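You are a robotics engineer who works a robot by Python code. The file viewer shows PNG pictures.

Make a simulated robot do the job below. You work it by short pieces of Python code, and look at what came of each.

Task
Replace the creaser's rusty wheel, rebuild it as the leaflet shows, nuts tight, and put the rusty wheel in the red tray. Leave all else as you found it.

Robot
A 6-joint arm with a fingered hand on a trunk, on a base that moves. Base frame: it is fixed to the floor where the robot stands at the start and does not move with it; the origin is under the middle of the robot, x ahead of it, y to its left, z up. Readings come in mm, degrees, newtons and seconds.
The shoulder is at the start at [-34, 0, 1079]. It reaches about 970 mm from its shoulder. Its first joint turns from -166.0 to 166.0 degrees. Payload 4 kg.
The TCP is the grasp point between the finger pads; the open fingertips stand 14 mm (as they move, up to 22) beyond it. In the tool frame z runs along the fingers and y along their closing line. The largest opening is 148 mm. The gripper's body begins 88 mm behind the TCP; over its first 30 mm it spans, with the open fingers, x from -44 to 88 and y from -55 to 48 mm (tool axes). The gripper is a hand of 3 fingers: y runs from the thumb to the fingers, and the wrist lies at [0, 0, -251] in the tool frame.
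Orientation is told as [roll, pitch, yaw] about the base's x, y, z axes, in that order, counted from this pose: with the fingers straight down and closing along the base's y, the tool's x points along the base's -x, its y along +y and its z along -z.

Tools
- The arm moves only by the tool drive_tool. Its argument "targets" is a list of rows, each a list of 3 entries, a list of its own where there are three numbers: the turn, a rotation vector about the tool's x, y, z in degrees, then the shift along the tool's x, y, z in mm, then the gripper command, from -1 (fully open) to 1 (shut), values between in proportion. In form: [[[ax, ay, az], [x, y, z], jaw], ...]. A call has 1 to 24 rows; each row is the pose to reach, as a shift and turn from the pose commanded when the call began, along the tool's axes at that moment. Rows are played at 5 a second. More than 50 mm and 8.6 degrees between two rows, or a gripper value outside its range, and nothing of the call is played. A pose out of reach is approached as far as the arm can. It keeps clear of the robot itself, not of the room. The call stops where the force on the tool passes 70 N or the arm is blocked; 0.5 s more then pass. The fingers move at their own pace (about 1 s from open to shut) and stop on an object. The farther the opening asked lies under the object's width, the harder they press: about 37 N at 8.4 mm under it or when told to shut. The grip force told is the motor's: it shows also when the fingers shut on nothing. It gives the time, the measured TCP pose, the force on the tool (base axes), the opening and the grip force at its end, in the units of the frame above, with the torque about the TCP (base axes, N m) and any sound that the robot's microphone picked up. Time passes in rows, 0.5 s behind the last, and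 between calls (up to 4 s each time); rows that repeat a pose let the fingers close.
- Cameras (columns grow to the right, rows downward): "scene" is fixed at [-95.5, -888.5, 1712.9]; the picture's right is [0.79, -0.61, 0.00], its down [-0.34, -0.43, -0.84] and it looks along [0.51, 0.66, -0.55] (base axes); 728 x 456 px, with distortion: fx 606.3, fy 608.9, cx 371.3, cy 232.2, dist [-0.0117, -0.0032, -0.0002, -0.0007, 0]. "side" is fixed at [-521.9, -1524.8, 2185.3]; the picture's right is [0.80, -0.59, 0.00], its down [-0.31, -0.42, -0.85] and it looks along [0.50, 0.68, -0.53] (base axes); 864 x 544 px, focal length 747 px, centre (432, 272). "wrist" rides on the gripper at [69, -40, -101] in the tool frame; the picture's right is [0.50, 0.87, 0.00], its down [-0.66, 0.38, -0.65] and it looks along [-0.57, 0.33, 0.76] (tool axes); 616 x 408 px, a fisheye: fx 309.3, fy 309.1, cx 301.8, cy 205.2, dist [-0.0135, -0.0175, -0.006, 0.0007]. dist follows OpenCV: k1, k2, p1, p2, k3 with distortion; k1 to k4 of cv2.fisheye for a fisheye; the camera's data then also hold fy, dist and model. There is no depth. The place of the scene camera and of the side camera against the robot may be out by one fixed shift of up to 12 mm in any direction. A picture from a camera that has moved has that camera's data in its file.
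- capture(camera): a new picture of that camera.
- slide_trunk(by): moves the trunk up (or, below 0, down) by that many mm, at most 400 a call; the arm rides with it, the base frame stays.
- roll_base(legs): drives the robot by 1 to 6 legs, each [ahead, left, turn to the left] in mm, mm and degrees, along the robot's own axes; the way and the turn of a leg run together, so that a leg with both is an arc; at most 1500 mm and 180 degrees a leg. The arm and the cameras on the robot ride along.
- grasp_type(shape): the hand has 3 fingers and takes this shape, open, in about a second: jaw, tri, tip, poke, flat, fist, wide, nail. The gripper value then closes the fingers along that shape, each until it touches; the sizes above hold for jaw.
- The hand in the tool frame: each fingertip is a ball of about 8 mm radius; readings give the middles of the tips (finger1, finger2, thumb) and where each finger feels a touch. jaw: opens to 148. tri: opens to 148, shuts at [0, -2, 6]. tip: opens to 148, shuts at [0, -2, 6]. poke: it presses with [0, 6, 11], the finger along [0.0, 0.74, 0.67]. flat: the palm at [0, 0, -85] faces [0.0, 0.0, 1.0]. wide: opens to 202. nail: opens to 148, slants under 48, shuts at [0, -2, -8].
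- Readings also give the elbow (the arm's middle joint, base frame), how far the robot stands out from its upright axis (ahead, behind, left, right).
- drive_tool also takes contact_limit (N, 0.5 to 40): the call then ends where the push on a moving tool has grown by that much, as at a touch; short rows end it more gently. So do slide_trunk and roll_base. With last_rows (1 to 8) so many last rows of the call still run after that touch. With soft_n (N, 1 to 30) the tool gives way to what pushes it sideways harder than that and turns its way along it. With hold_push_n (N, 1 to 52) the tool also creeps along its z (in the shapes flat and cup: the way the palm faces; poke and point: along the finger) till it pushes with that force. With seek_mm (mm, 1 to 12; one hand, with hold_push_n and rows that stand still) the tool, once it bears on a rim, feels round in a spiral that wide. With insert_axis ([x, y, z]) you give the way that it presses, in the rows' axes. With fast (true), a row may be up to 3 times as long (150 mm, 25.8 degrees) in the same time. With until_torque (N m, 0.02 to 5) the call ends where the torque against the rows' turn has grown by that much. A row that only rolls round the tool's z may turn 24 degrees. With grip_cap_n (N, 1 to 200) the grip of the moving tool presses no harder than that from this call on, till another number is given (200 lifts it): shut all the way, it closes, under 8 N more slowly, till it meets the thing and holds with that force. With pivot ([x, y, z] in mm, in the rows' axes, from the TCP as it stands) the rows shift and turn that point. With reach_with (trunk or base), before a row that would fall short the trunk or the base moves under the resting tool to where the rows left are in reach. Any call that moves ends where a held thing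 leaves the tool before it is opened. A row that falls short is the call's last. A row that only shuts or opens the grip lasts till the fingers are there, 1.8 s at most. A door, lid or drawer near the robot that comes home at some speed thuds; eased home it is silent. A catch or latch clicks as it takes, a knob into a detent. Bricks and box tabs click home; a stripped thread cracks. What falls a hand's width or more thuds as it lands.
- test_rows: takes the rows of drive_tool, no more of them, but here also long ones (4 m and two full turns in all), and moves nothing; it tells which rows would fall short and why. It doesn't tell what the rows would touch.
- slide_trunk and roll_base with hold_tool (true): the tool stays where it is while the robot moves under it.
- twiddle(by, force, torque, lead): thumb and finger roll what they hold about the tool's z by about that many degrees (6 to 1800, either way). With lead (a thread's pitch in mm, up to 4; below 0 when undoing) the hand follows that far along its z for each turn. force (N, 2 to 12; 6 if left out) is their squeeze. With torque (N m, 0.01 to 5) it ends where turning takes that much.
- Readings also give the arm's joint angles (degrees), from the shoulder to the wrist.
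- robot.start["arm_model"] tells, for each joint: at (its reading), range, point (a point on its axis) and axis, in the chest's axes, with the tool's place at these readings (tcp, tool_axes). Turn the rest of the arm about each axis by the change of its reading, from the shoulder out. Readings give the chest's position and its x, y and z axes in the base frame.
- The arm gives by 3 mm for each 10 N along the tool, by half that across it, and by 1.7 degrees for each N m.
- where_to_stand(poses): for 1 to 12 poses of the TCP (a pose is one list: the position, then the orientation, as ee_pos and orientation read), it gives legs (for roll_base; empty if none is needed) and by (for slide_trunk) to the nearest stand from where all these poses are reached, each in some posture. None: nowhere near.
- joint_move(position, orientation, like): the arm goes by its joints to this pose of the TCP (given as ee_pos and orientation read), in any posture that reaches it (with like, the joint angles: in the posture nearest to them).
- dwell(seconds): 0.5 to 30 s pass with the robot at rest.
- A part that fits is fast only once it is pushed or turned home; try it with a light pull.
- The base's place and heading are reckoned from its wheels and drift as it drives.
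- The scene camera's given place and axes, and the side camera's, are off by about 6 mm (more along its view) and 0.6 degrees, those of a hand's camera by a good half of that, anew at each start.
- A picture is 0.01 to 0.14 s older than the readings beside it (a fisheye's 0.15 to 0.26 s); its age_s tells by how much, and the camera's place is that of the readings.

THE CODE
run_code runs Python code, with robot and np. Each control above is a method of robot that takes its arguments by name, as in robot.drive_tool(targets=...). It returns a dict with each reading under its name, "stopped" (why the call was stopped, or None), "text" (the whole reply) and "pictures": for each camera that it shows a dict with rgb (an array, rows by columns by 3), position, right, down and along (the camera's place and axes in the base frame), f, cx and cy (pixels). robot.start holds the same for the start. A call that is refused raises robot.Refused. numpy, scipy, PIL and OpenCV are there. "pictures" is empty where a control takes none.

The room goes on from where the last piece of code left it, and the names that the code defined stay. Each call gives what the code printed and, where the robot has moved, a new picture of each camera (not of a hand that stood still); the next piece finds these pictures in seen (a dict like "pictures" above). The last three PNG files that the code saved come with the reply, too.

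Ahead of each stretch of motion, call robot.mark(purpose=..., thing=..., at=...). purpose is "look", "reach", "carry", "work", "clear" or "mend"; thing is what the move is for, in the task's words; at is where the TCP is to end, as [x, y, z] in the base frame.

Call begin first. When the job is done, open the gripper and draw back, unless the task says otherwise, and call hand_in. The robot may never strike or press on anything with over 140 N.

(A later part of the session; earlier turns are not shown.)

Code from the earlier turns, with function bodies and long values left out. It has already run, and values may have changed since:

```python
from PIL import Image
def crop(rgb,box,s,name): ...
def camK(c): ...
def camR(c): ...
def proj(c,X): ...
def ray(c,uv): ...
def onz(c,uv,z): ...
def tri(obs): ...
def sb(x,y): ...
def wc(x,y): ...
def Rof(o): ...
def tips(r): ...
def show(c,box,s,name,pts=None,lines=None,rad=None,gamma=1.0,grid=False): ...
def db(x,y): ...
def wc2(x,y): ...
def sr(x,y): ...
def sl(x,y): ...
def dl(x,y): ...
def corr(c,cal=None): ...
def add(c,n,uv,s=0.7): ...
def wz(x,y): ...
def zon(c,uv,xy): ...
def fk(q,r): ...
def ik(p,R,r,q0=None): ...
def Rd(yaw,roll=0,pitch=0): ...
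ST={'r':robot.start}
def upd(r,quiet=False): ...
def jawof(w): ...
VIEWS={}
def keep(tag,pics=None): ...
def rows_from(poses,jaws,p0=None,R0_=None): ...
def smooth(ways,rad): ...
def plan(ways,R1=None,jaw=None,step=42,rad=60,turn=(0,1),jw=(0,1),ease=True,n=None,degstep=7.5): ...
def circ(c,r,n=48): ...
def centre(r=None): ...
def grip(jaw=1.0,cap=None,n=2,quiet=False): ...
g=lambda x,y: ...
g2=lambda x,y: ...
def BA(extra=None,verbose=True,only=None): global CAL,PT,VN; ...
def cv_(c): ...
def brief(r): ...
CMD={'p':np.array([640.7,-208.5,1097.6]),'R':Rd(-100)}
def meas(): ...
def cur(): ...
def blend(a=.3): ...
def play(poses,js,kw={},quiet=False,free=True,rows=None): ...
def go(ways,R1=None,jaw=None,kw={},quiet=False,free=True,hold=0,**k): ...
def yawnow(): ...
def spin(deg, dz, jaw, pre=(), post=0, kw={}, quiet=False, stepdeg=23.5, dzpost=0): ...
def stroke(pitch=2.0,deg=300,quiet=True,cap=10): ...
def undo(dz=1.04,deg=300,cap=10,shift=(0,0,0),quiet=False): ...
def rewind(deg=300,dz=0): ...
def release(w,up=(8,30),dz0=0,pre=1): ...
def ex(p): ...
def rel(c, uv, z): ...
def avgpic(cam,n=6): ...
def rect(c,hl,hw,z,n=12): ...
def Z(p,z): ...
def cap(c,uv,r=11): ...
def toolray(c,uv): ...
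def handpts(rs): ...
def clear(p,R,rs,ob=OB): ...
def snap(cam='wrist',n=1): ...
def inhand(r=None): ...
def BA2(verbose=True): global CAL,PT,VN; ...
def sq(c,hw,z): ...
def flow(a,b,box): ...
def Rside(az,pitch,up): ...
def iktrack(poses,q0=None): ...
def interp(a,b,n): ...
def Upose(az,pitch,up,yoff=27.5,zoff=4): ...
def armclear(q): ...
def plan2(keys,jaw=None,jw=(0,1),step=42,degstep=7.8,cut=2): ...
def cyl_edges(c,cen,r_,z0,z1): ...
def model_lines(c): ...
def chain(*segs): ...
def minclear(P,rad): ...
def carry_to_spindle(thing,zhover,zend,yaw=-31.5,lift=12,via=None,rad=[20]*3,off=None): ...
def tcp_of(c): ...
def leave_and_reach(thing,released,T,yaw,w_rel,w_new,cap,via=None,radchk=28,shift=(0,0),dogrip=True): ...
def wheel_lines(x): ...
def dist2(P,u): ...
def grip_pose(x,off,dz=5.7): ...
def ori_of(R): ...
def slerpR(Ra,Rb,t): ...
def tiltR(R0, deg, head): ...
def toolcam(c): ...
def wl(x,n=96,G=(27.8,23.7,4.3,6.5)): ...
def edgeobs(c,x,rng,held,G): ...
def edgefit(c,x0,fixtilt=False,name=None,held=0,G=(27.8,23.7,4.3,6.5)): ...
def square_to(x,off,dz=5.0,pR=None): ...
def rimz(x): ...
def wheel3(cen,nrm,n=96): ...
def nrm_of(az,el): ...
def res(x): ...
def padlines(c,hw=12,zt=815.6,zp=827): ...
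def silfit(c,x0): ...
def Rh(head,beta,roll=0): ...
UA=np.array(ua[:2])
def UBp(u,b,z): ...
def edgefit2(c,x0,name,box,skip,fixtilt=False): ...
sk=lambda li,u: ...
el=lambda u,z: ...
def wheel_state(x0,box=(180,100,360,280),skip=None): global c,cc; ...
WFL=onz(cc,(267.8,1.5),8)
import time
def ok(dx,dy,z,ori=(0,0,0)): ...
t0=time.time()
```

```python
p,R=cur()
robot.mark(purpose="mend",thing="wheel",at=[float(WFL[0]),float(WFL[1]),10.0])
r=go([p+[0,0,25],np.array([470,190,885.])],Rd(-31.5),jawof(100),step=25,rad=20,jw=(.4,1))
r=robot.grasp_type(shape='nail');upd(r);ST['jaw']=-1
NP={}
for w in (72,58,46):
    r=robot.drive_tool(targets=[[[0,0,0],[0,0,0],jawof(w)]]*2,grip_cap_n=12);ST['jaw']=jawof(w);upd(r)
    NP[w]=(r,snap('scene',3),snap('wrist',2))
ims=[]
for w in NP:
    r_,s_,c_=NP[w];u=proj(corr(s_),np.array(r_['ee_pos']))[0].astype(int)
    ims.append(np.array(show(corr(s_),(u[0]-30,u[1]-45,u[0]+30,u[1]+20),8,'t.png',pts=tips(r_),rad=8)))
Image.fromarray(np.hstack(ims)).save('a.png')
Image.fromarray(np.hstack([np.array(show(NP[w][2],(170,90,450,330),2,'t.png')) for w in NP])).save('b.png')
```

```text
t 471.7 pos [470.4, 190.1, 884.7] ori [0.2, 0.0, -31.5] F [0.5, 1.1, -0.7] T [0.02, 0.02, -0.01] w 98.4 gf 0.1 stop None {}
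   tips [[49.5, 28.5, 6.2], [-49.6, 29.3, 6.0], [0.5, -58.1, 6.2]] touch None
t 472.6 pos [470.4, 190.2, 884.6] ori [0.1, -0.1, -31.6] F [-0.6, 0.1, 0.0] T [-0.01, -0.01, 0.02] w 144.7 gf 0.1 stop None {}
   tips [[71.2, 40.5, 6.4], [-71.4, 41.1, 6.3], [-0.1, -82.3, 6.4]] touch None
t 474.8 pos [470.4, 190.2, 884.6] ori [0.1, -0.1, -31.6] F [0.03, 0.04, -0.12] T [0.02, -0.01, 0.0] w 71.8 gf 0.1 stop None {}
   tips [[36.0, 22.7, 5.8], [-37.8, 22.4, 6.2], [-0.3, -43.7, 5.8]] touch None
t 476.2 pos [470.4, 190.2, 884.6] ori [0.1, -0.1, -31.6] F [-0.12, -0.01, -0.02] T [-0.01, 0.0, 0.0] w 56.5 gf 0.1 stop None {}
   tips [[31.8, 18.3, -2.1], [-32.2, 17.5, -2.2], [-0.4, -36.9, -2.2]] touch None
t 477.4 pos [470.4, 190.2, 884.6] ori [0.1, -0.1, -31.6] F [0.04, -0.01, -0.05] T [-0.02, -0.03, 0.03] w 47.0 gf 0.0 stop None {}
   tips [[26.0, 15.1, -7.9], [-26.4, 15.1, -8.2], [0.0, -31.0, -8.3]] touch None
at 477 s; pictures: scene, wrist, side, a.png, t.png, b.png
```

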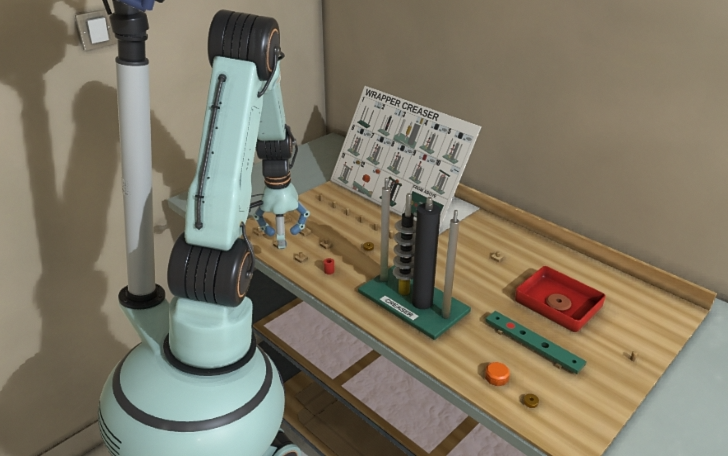

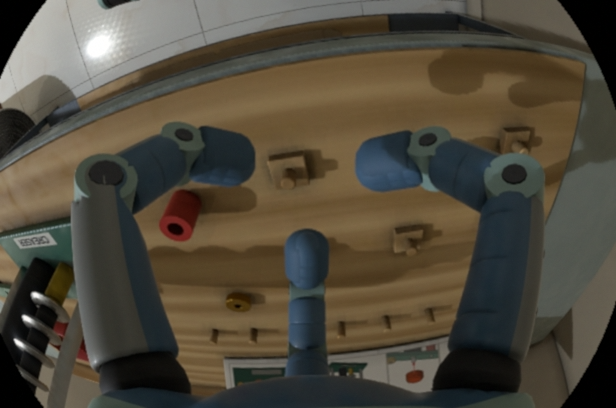

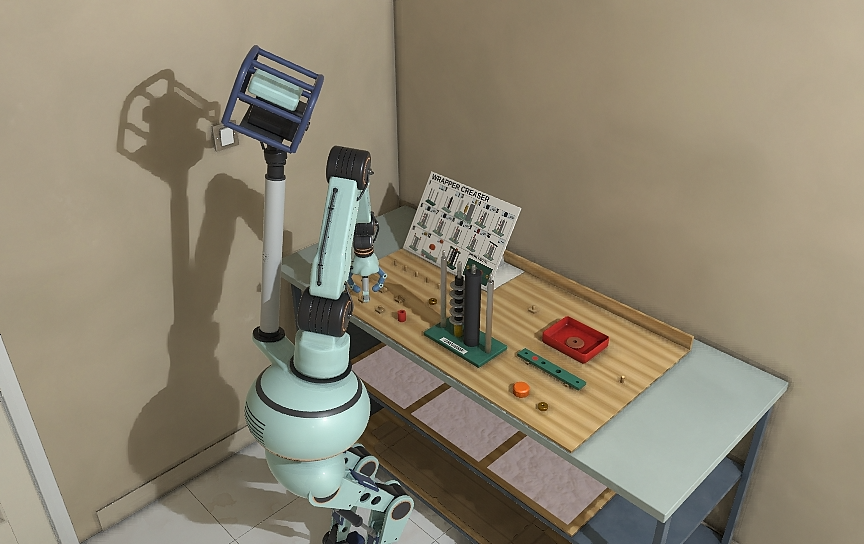

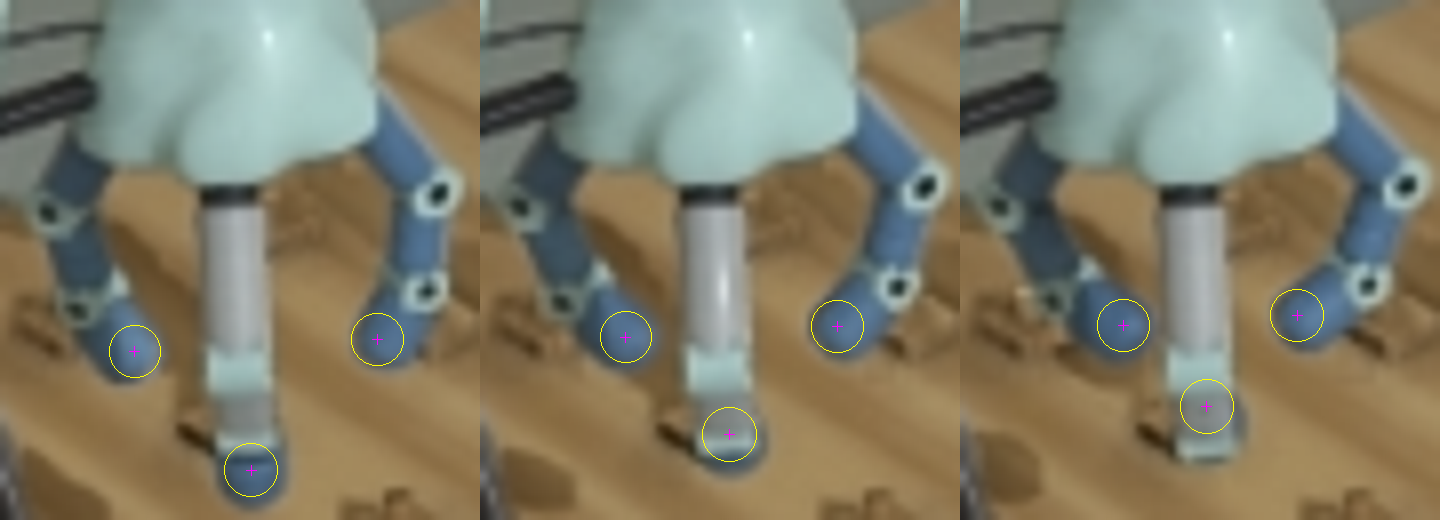

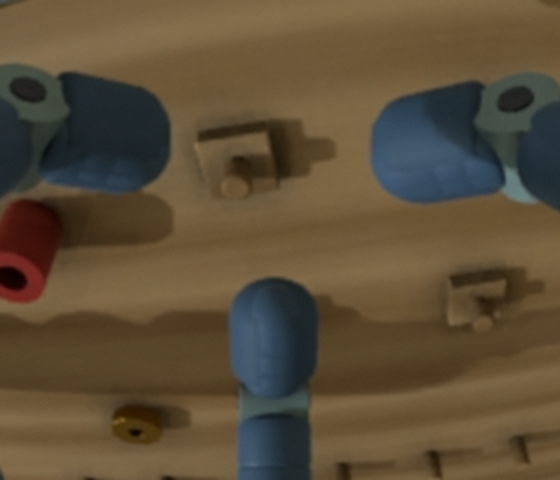

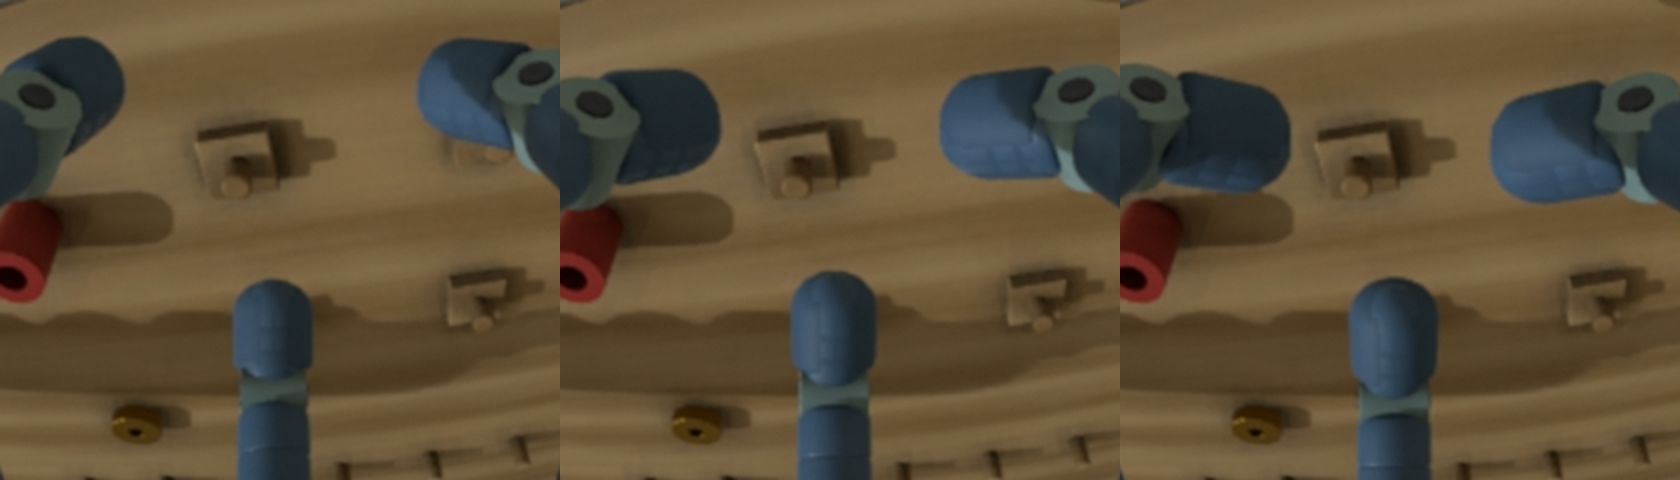

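```python
t0=time.time()
def minz(rad,ang,yaw,hi=72,tol=1.2):
    dx,dy=rad*np.cos(np.radians(ang)),rad*np.sin(np.radians(ang));lo=0
    if not ok(dx,dy,hi,(0,0,yaw))[0]: return None
    while hi-lo>tol:
        m=(lo+hi)/2
        if ok(dx,dy,m,(0,0,yaw))[0]: hi=m
        else: lo=m
    return round(hi,1)
for ang,yaw in ((52,-98),(52,22),(52,-38),(65,-85),(80,-70)):
    print(ang,yaw,[(rad,minz(rad,ang,yaw)) for rad in (305,315,322,329,336,345)],round(time.time()-t0))
```

```text
52 -98 [(305, 15.8), (315, 19.1), (322, 22.5), (329, 27.0), (336, 30.4), (345, 36.0)] 15
52 22 [(305, 15.8), (315, 19.1), (322, 22.5), (329, 27.0), (336, 30.4), (345, 36.0)] 29
52 -38 [(305, None), (315, None), (322, None), (329, 69.8), (336, 52.9), (345, 36.0)] 40
65 -85 [(305, 23.6), (315, 25.9), (322, 27.0), (329, 28.1), (336, 29.2), (345, 34.9)] 55
80 -70 [(305, 36.0), (315, 37.1), (322, 38.2), (329, 39.4), (336, 40.5), (345, 41.6)] 71
at 477 s; pictures: scene, wrist, side
```

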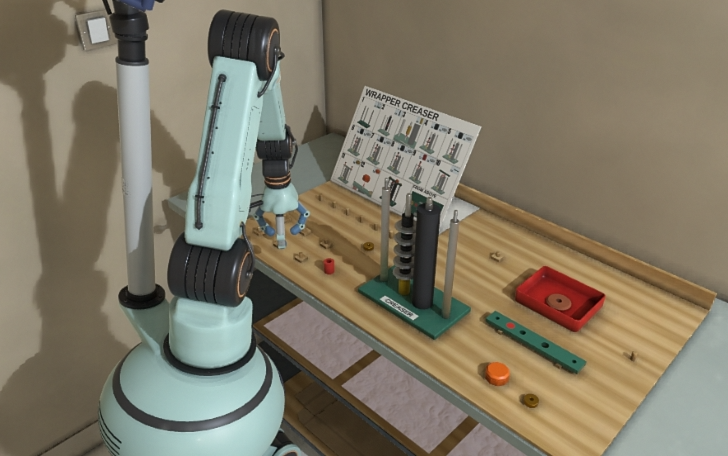

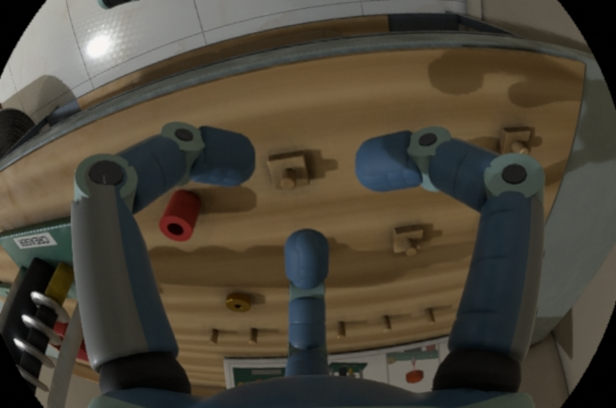

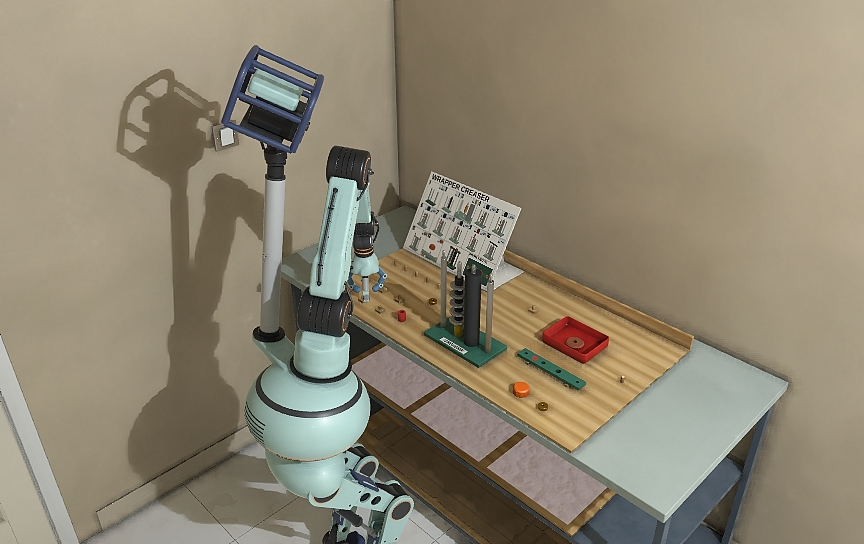

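```python
print([(rad,ang,minz(rad,ang,ang+180-120-210)) for rad,ang in ((295,63.6),(295,50),(285,50),(300,45),(290,40))])
cF=corr(VIEWS['F1']['wrist']);sd=corr(snap('side',3))
show(sd,(280,420,440,544),7,'a.png',grid=True,gamma=.8)
def ony(c,uv,y):
    d=ray(c,uv);return c['position']+d*(y-c['position'][1])/d[1]
for y in (30,50,70): print('left knee outer',y,ony(cF,(190,52),y),'hip',ony(cF,(28,33),y),'ankle',ony(cF,(187,17),y))
for y in (-180,-200,-220): print('right knee outer',y,ony(sd,(401.5,510),y),'hip',ony(sd,(325,495),y))
for z in (100,150,200,250,400,500,550):
    print(z,'low shelf edge u',round(onz(sd,(450,500),z)[:2]@UA),round(onz(cF,(300,60),z)[:2]@UA))
```

```text
[(295, 63.6, None), (295, 50, None), (285, 50, None), (300, 45, 50.6), (290, 40, None)]
left knee outer 30 [294.4  30.  273.2] hip [ 35.4  30.  543.1] ankle [188.8  30.   42.7]
left knee outer 50 [303.  50. 326.] hip [ 65.1  50.  574. ] ankle [206.   50.  114.1]
left knee outer 70 [311.7  70.  378.7] hip [ 94.7  70.  604.9] ankle [223.2  70.  185.5]
right knee outer -180 [ 336.8 -180.   323.7] hip [  86.5 -180.   557.8]
right knee outer -200 [ 324.  -200.   351.2] hip [  77.4 -200.   581.8]
right knee outer -220 [ 311.3 -220.   378.7] hip [  68.4 -220.   605.8]
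100 low shelf edge u 584 539
150 low shelf edge u 552 533
200 low shelf edge u 519 527
250 low shelf edge u 487 521
400 low shelf edge u 391 503
500 low shelf edge u 326 491
550 low shelf edge u 294 485
at 477 s; pictures: scene, wrist, side, a.png
```

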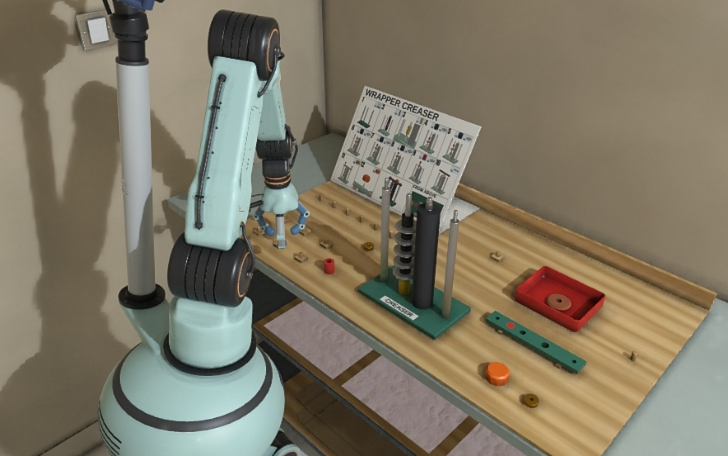

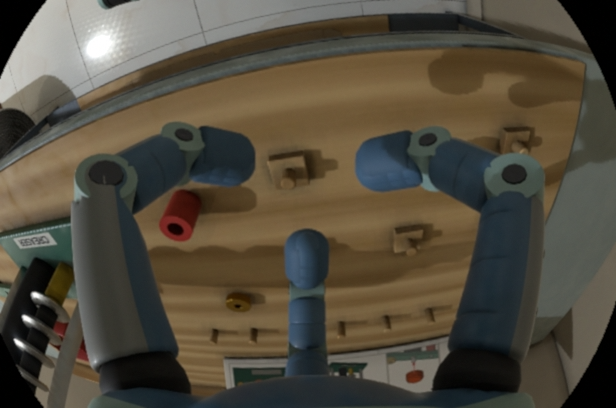

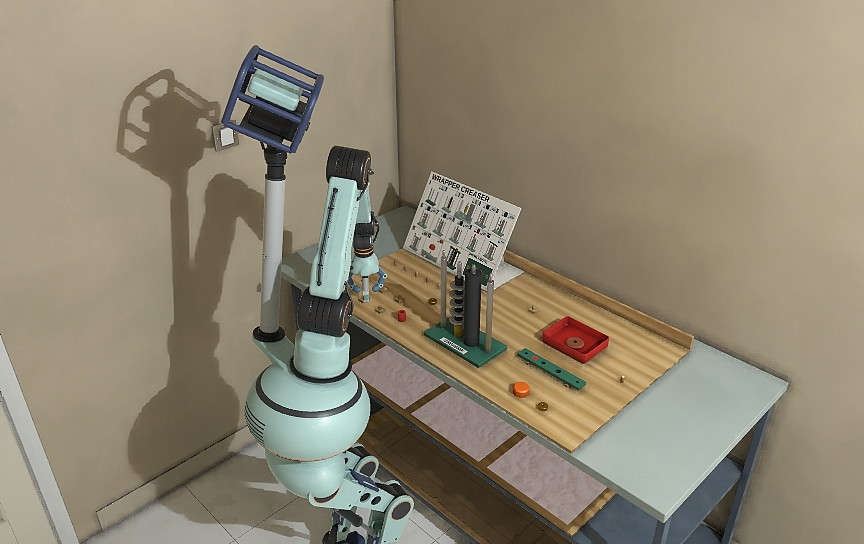

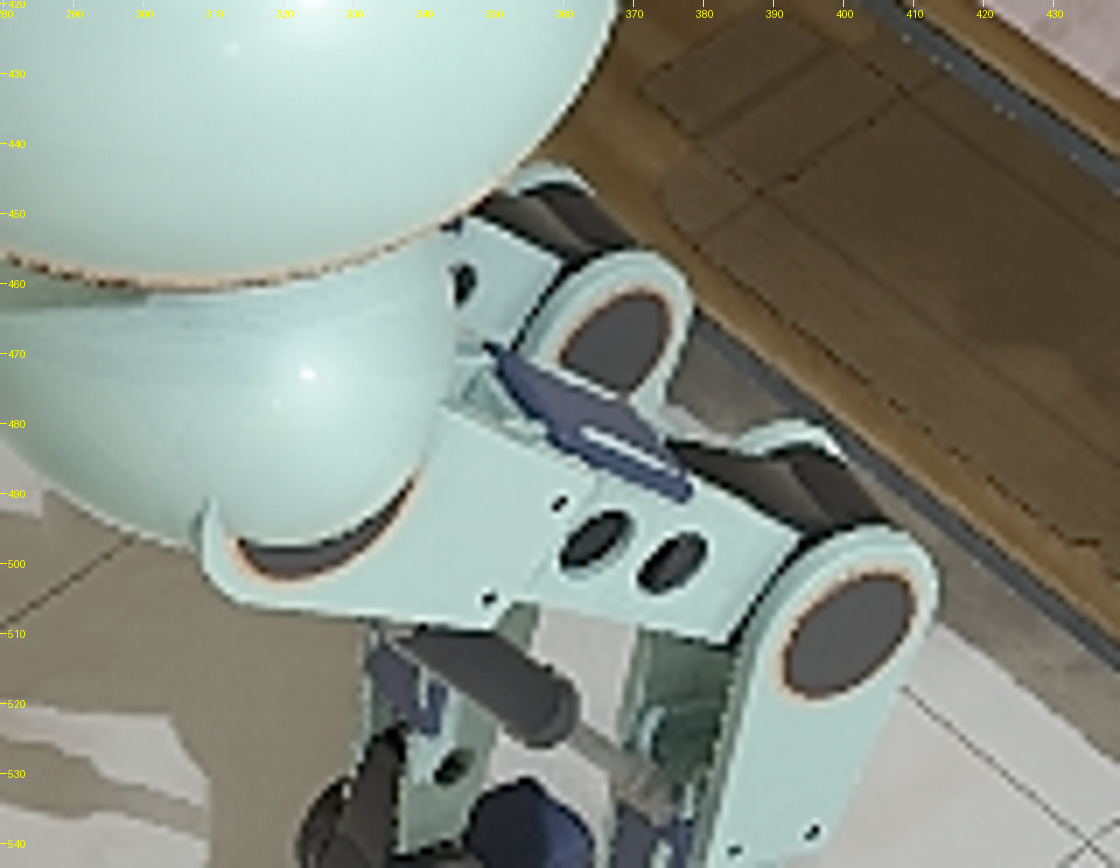

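```python
STAND0=list(ST['r']['robot x, y, heading'])
r=robot.roll_base(legs=[[-70,26,0]]);upd(r)
r=robot.dwell(seconds=0.6);upd(r);print(r['robot x, y, heading'],r['chest position'],r['stands out'])
CMD['p'],CMD['R']=meas();CMD['R']=Rd(r['orientation'][2])
def armu(q):
    p,R,J=fk(q,ST['r']);out=1e9
    for a,b,rad in [(J[1],J[3],65),(J[3],J[4],60),(J[4],J[5],55),(J[5],p,62),(p+R@[69,-40,-101],p+R@[69,-40,-130],25)]:
        X=a+np.linspace(0,1,25)[:,None]*(b-a);u=X[:,:2]@UA
        for u0,z0,z1 in ((455,770,815),(485,0,770)):
            du=u0-u;dz=np.maximum(X[:,2]-z1,z0-X[:,2]);d=np.where((du>0)&(dz>0),np.hypot(du,dz),np.maximum(du,dz))-rad;out=min(out,d.min())
    return round(out)
P,J=plan2([(np.array([310,300,880.]),Rd(-55)),(np.array([265,350,720.]),Rd(-75)),(np.array([280,320,500.]),Rd(-98)),(np.array([325,230,360.]),Rd(-98))],jawof(59),step=45)
Q=iktrack(P);print(len(P));print(np.c_[Q.round(0),[armu(q[:7]) for q in Q]])
print(robot.test_rows(targets=rows_from(P,J))['text'])
```

```text
t 478.9 pos [402.2, 216.2, 885.2] ori [0.1, 0.0, -31.5] F [0.4, 0.1, 0.5] T [0.0, 0.03, 0.07] w 47.9 gf 0.0 stop None {}
   tips [[27.0, 16.2, -8.5], [-27.0, 16.2, -8.5], [0.0, -31.0, -8.3]] touch None
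t 479.5 pos [402.0, 215.4, 885.3] ori [0.1, -0.1, -31.5] F [0.09, 0.29, -0.13] T [-0.02, 0.02, 0.02] w 47.9 gf 0.2 stop None {}
   tips [[27.0, 16.2, -8.5], [-27.0, 16.2, -8.5], [0.0, -31.0, -8.3]] touch None
[155.1, -49.9, 0.5] [91.4, -50.8, 1084.0] [327.0, 300.0, 369.0, 260.0]
17
[[ -47.   15.    0.  127.  -13.   32.    3.    0.   16.]
 [ -53.   16.    0.  127.  -14.   32.   17.    0.   28.]
 [ -58.   19.    0.  126.  -16.   31.   31.    0.   40.]
 [ -62.   23.    0.  125.  -18.   29.   45.    0.   47.]
 [ -65.   29.    0.  124.  -21.   24.   57.    0.   55.]
 [ -66.   36.    0.  122.  -26.   20.   68.    0.   64.]
 [ -66.   42.    0.  120.  -32.   17.   81.    0.   69.]
 [ -66.   49.    0.  117.  -42.   13.   95.    0.   72.]
 [ -65.   55.    0.  114.  -55.   11.  112.    0.   73.]
 [ -64.   62.    0.  111.  -72.    9.  132.    0.   72.]
 [ -62.   68.    0.  108.  -90.    8.  153.    0.   69.]
 [ -60.   74.    0.  104. -106.    9.  171.    0.   65.]
 [ -57.   79.    0.  100. -119.    9.  183.    0.   53.]
 [ -54.   85.    0.   96. -129.   10.  191.    0.   39.]
 [ -50.   90.    0.   92. -136.   11.  195.    0.   23.]
 [ -47.   94.    0.   87. -140.   11.  195.    0.   10.]
 [ -45.   97.    0.   85. -141.   11.  194.    0.    1.]]
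would fall short: row 14, 15, 16, 17 (row 14: joint 6 at its end (1 is at the shoulder); short by 44.0 mm and 2.0 degrees; another posture of the arm reaches the last pose; with reach_with the robot looks for a place from which the rows are in reach)
fingertips at the last pose, as now bent (base frame): [[346.0, 254.0, 368.0], [338.0, 201.0, 368.0], [295.0, 234.0, 368.0]]
at 480 s; pictures: scene, wrist, side
```

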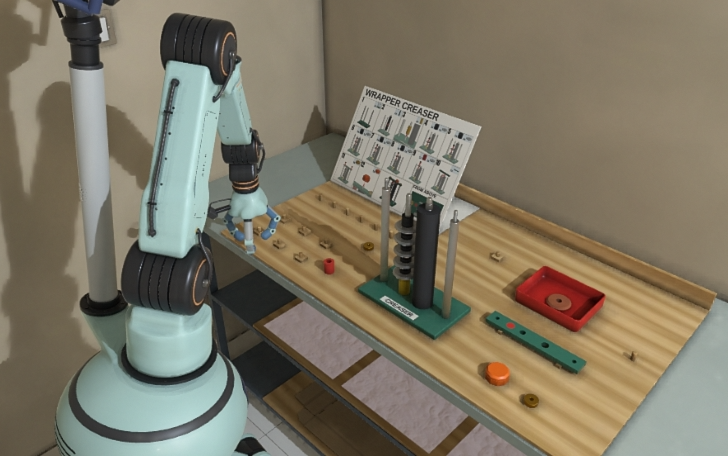

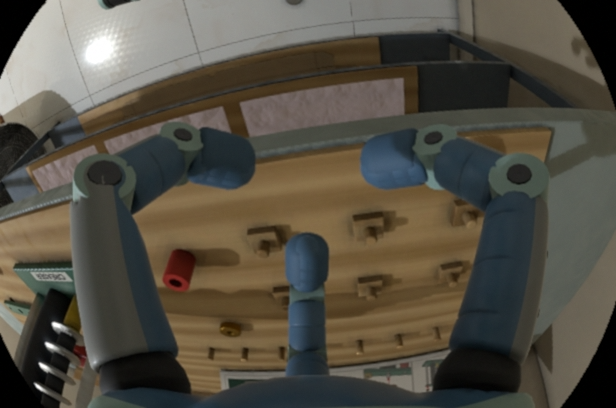

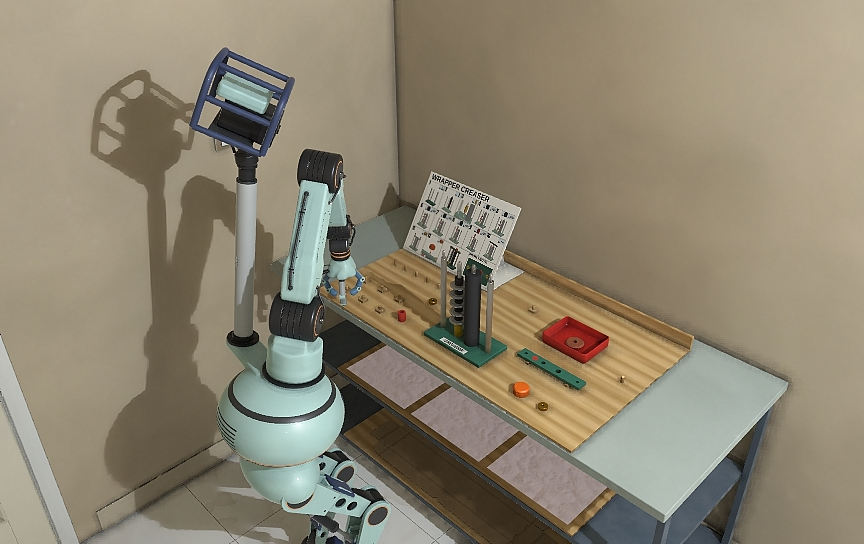

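```python
P,J=plan2([(np.array([305,310,880.]),Rd(-15)),(np.array([255,375,720.]),Rd(5)),(np.array([255,360,520.]),Rd(20)),(np.array([270,320,390.]),Rd(20))],jawof(59),step=42)
Q=iktrack(P);print(len(P));print(np.c_[Q.round(0),[armu(q[:7]) for q in Q]])
tr=robot.test_rows(targets=rows_from(P,J))['text'];print(tr)
if 'every row' in tr and min(armu(q[:7]) for q in Q)>10:
    r=play(P+[P[-1]]*2,J+[J[-1]]*2);print(r['joint angles'])
    c=snap('wrist',3);cc=corr(c)
    show(cc,(0,0,616,408),2,'a.png',lines=[circ(Z(WFL,4.4),27.5)])
```

```text
17
[[-47.  15.   0. 127. -13.  32.  -2.   0.  16.]
 [-53.  17.   0. 127. -14.  32.  -0.   0.  27.]
 [-58.  19.   0. 126. -16.  32.   1.   0.  40.]
 [-63.  23.   0. 124. -17.  30.   2.   0.  49.]
 [-66.  28.   0. 122. -19.  27.   2.   0.  55.]
 [-67.  34.   0. 120. -22.  24.   3.   0.  64.]
 [-68.  40.   0. 118. -26.  21.   3.   0.  72.]
 [-69.  46.   0. 115. -31.  18.   5.   0.  78.]
 [-69.  52.   0. 112. -37.  15.   7.   0.  82.]
 [-68.  58.   0. 109. -45.  13.  11.   0.  84.]
 [-67.  64.   0. 106. -55.  11.  18.   0.  84.]
 [-66.  70.   0. 103. -66.  10.  25.   0.  84.]
 [-65.  75.   0.  99. -76.   9.  33.   0.  84.]
 [-64.  81.   0.  94. -86.   9.  40.   0.  79.]
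 [-62.  86.   0.  90. -94.   8.  46.   0.  71.]
 [-60.  92.   0.  85. -98.   8.  48.   0.  64.]
 [-59.  94.   0.  82. -98.   8.  47.   0.  61.]]
every row is in reach
fingertips at the last pose, as now bent (base frame): [[240.0, 325.0, 398.0], [291.0, 344.0, 398.0], [282.0, 290.0, 398.0]]
t 483.6 pos [271.4, 318.6, 389.8] ori [0.0, -0.1, 19.8] F [-0.06, -0.18, -0.31] T [-0.01, -0.02, -0.02] w 57.9 gf 0.2 stop None {}
   tips [[31.1, 19.2, -2.0], [-31.8, 19.0, -1.4], [-0.1, -36.5, -2.2]] touch None
[-58.9, 94.2, 0.0, 82.1, -97.8, 8.4, 47.0]
at 484 s; pictures: scene, wrist, side, a.png
```

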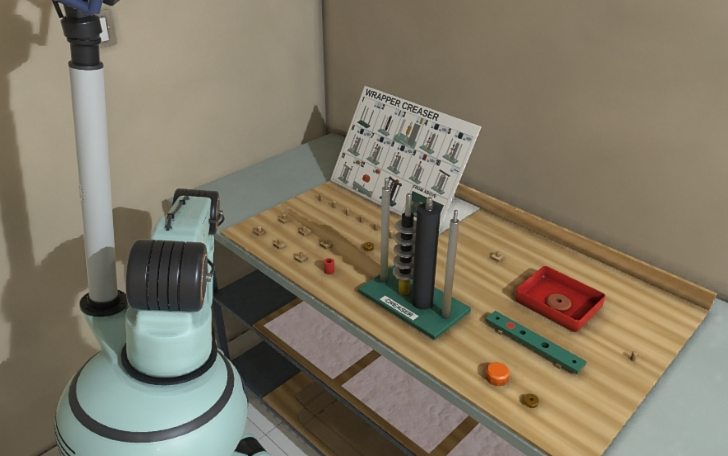

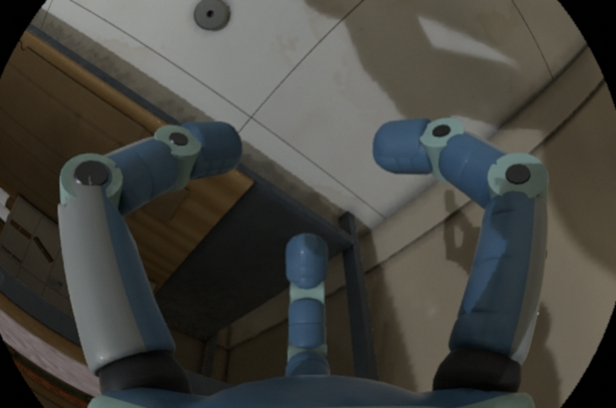

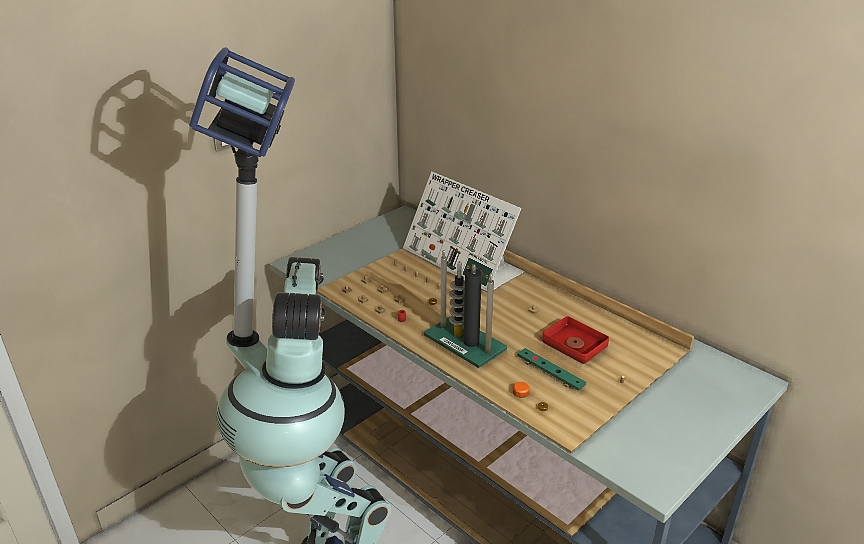

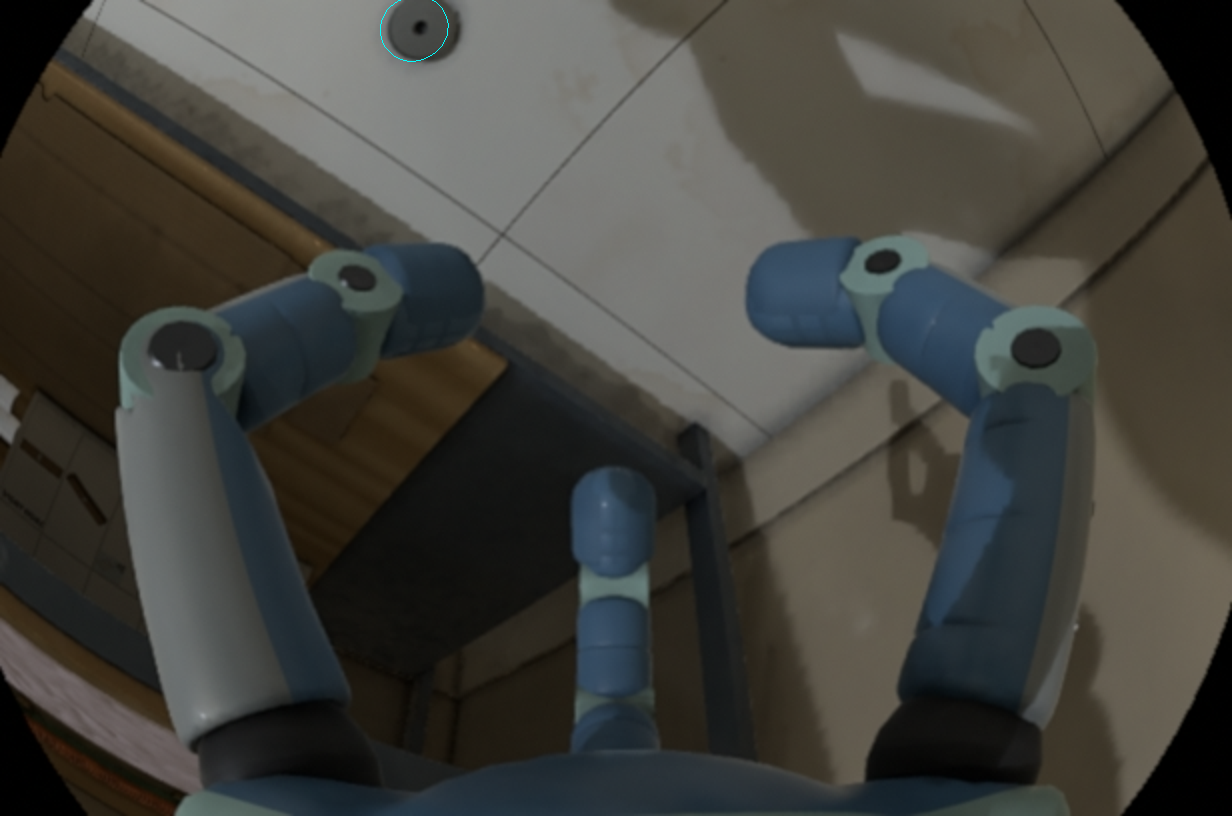

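```python
WFL=onz(cc,(209.7,13.7),8);print(WFL)
dn=ST['r']['trunk travel left (down, up)'][0];print(dn)
r=robot.slide_trunk(by=dn,contact_limit=15);upd(r)
r=robot.dwell(seconds=0.6);upd(r);print(r['text'])
CMD['p'],_=meas();CMD['R']=Rd(r['orientation'][2])
for z in (10,5,0,-5,-10):
    P,J=plan2([(np.r_[WFL[:2]+[-25,35],120],Rd(20)),(np.r_[WFL[:2],60],Rd(20)),(np.r_[WFL[:2],z],Rd(20))],step=25)
    print(z,robot.test_rows(targets=rows_from(P,J))['text'].split('\n')[0])
Q=iktrack(P);print(np.c_[Q.round(0),[armu(q[:7]) for q in Q]])
```

```text
[349.8 193.7   8. ]
-231.0
t 498.6 pos [269.6, 321.4, 160.5] ori [0.0, -0.1, 19.9] F [-0.1, 0.1, 0.1] T [-0.02, 0.02, 0.04] w 57.9 gf 0.1 stop None {}
   tips [[31.1, 19.2, -2.0], [-31.8, 19.0, -1.4], [-0.1, -36.5, -2.2]] touch None
t 499.2 pos [269.7, 321.3, 160.4] ori [0.0, -0.1, 19.9] F [-0.1, 0.02, -0.18] T [-0.02, -0.01, -0.02] w 57.9 gf 0.0 stop None {}
   tips [[31.1, 19.2, -2.0], [-31.8, 19.0, -1.4], [-0.1, -36.5, -2.2]] touch None
clock: 499.2
ee_pos: [269.7, 321.3, 160.4]
orientation: [0.0, -0.1, 19.9]
force: [-0.1, -0.5, 0.8]
mean force: [-0.1, 0.02, -0.18]
torque: [-0.02, -0.01, -0.02]
grip_width: 57.9
grip_force: 0.0
shape: nail
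fingertips: [[31.1, 19.2, -2.0], [-31.8, 19.0, -1.4], [-0.1, -36.5, -2.2]]
joint angles: [-58.0, 92.4, 0.0, 83.4, -105.1, 12.4, 53.2]
elbow: [318.5, 267.6, 750.1]
trunk travel left (down, up): [0.0, 317.0]
robot x, y, heading: [155.1, -49.9, 0.5]
stands out: [260.0, 307.0, 436.0, 260.0]
chest position: [115.3, -49.8, 855.4]
chest axes: [[0.9703, 0.0065, -0.2418], [-0.0067, 1.0, 0.0], [0.2417, 0.0016, 0.9703]]
10 every row is in reach
5 every row is in reach
0 every row is in reach
-5 every row is in reach
-10 would fall short: row 12 (row 12: joint 2 at its end (1 is at the shoulder); short by 7.0 mm and 0.0 degrees; no clear posture reaches the last pose from here; with reach_with the robot looks for a place from which the rows are in reach)
[[ -57.   92.    0.   84. -110.   12.   57.    0.   29.]
 [ -54.   93.    0.   85. -118.   13.   62.    0.   21.]
 [ -51.   94.    0.   85. -125.   13.   67.    0.   13.]
 [ -48.   94.    0.   85. -131.   14.   69.    0.   10.]
 [ -45.   96.    0.   84. -135.   14.   71.    0.   11.]
 [ -42.   97.    0.   83. -138.   14.   70.    0.    9.]
 [ -40.  100.    0.   79. -138.   13.   68.    0.    5.]
 [ -38.  103.    0.   75. -136.   12.   64.    0.    5.]
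 [ -36.  107.    0.   69. -130.   11.   56.    0.   10.]
 [ -35.  111.    0.   62. -117.    9.   43.    0.   19.]
 [ -35.  116.    0.   54.  -97.    8.   22.    0.   31.]
 [ -35.  118.    0.   49.  -84.    8.    8.    0.   38.]]
at 499 s; pictures: scene, wrist, side
```

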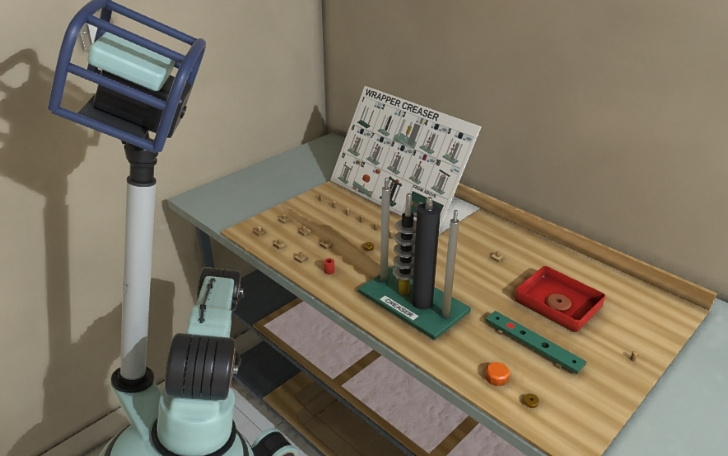

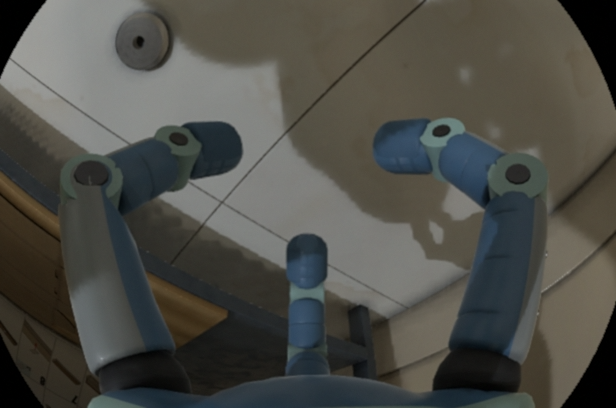

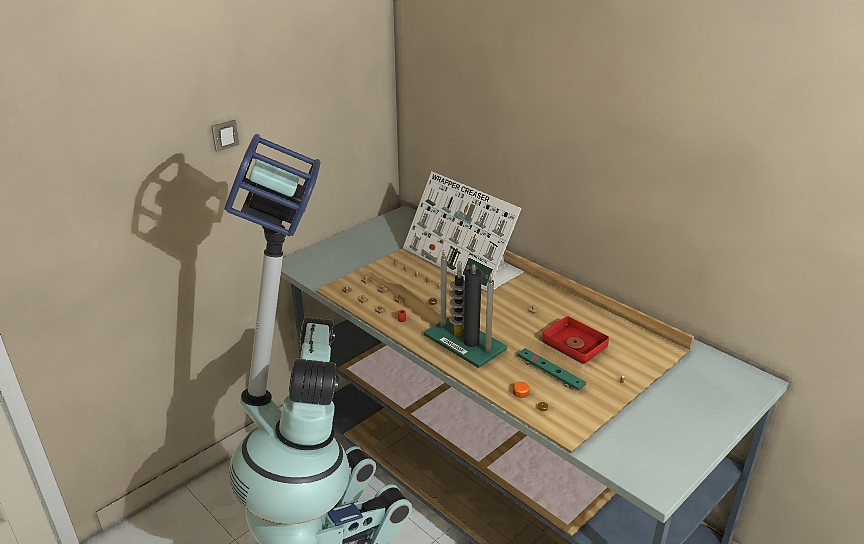

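```python
c=snap('wrist',3);cc=corr(c);WFL=onz(cc,(138.5,42),8.6);print(WFL)
P,J=plan2([(np.array([280,305,70.]),Rd(20)),(np.r_[WFL[:2]+[-15,25],42],Rd(20)),(np.r_[WFL[:2],33],Rd(20))],step=25)
Q=iktrack(P);print(np.c_[Q.round(0),[armu(q[:7]) for q in Q]])
tr=robot.test_rows(targets=rows_from(P,J))['text'];print(tr)
assert 'every row' in tr and min(armu(q[:7]) for q in Q)>12
r=play(P+[P[-1]]*3,J+[J[-1]]*3);print(r['joint angles'],cur()[0])
c=snap('wrist',3);cc=corr(c);p,R=meas()
xw=edgefit(c,np.r_[R.T@(np.r_[WFL[:2],4.4]-p),0,0],True,name='a.png');print(xw,p+R@xw[0][:3])
```

```text
[347.9 191.8   8.6]
[[ -58.   94.    0.   82. -105.   12.   53.    0.   37.]
 [ -57.   97.    0.   78. -102.   12.   49.    0.   46.]
 [ -55.  100.    0.   74.  -99.   12.   44.    0.   61.]
 [ -54.  103.    0.   70.  -96.   11.   39.    0.   65.]
 [ -52.  106.    0.   67.  -97.   11.   38.    0.   61.]
 [ -49.  107.    0.   66. -102.   11.   40.    0.   53.]
 [ -46.  107.    0.   66. -109.   11.   45.    0.   43.]
 [ -43.  108.    0.   66. -115.   10.   48.    0.   34.]
 [ -40.  108.    0.   66. -121.   10.   50.    0.   25.]
 [ -37.  109.    0.   66. -125.   10.   52.    0.   18.]
 [ -36.  109.    0.   66. -126.   10.   52.    0.   15.]]
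every row is in reach
fingertips at the last pose, as now bent (base frame): [[313.0, 197.0, 33.0], [373.0, 219.0, 34.0], [362.0, 155.0, 34.0]]
t 502.1 pos [348.0, 190.8, 30.2] ori [0.0, -0.1, 19.9] F [0.09, 0.15, -0.01] T [0.0, 0.03, -0.02] w 57.9 gf 0.0 stop None {}
   tips [[31.1, 19.2, -2.0], [-31.8, 19.0, -1.4], [-0.1, -36.5, -2.2]] touch None
[-35.5, 109.6, 0.0, 64.6, -124.2, 9.9, 49.8] [347.9 191.5  32.2]
(array([-1.4, -0.9, 26.4,  0. ,  0. ]), 122, 0.24) [349.7 190.5   3.8]
at 502 s; pictures: scene, wrist, side, a.png
```

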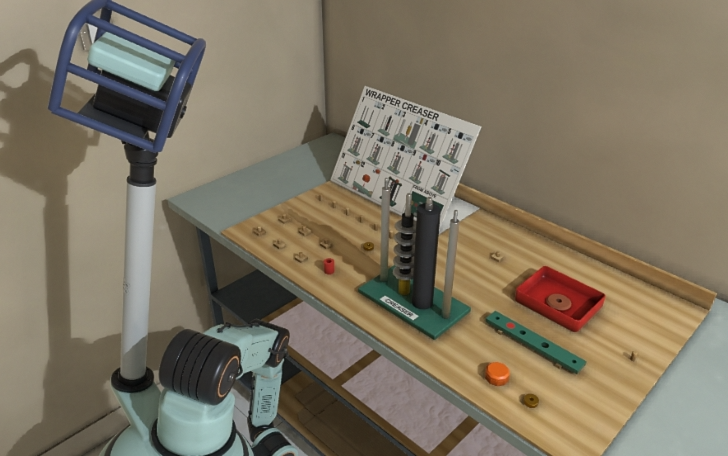

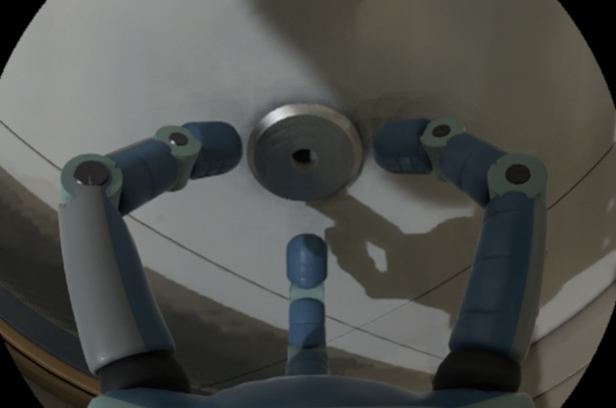

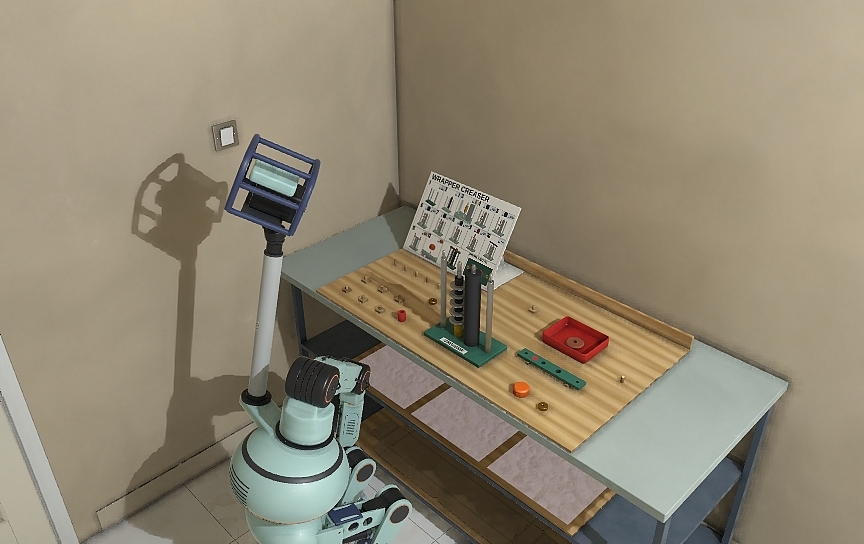

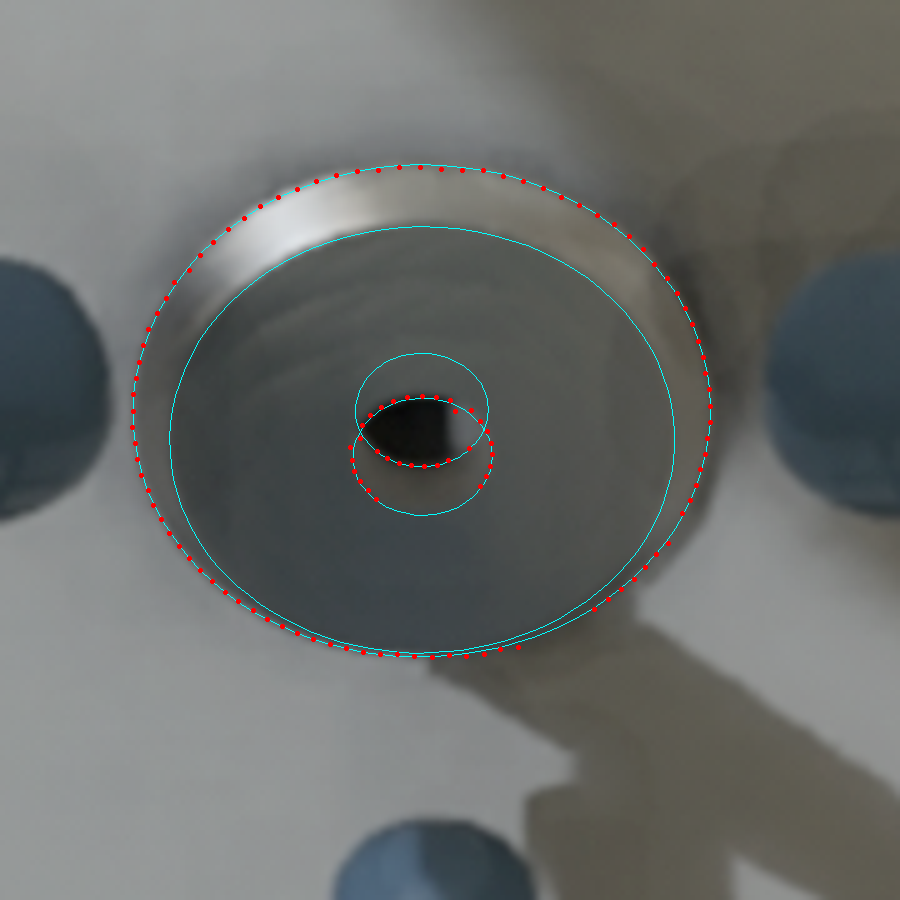

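```python
p,R=cur();q=p+R@np.array([-2.0,0,0]);zoff=p[2]-30.5
zs=np.array([24,18,14,12,10.5,9,8,7,6,5])+zoff
r=play([(Z(q,z),R) for z in zs],[ST['jaw']]*len(zs),kw={'contact_limit':3},free=False)
print(cur()[0])
p,R=cur();z0=meas()[0][2]
r=robot.drive_tool(targets=[[[0,0,0],[0,0,0],ST['jaw']]]*4,hold_push_n=3);upd(r)
CMD['p'][2]+=meas()[0][2]-z0
def tt(r):
    for t,k in zip(r['fingertips'],r.get('touch') or [None]*3):
        t=np.array(t);e=t[:2]/np.linalg.norm(t[:2]);l=np.array([-e[1],e[0]])
        print('  tip r %.1f z %.1f'%(np.linalg.norm(t[:2]),t[2]),'' if k is None else 'touch r %.1f lat %.1f z %.1f'%(np.array(k[:2])@e,np.array(k[:2])@l,k[2]))
tt(r)
c=snap('wrist',3);p,R=meas()
xw=edgefit(c,[0.6,-0.9,4,0,0],True,name='a.png',held=1);print(xw,p+R@xw[0][:3])
```

```text
t 505.1 pos [350.8, 191.4, 6.7] ori [0.0, -0.2, 19.9] F [0.4, 0.1, 0.7] T [-0.01, -0.03, -0.03] w 57.8 gf 0.0 stop stopped in row 10: the force on the tool changed by as much as was asked; the commanded pose now lies on the row's line, as far along as the tool got {}
   tips [[31.1, 19.2, -2.0], [-31.8, 19.0, -1.4], [-0.1, -36.5, -2.2]] touch [None, [-30.0, 17.7, 7.3], [0.9, -36.2, 6.9]]
[349.8 192.2   6.7]
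t 506.1 pos [350.9, 190.7, 6.8] ori [-0.1, -0.1, 19.8] F [-1.35, 0.12, 3.71] T [-0.08, -0.04, -0.02] w 58.1 gf 0.1 stop None {}
   tips [[31.1, 19.2, -2.0], [-31.8, 19.0, -1.4], [-0.1, -35.7, -2.1]] touch [None, None, [0.4, -36.6, 6.2]]
  tip r 36.5 z -2.0 
  tip r 37.0 z -1.4 
  tip r 35.7 z -2.1 touch r 36.6 lat 0.5 z 6.2
(array([ 1.9, -0.1,  2.4,  0. ,  0. ]), 91, 0.3) [349.1 190.    4.4]
at 506 s; pictures: scene, wrist, side, a.png
```

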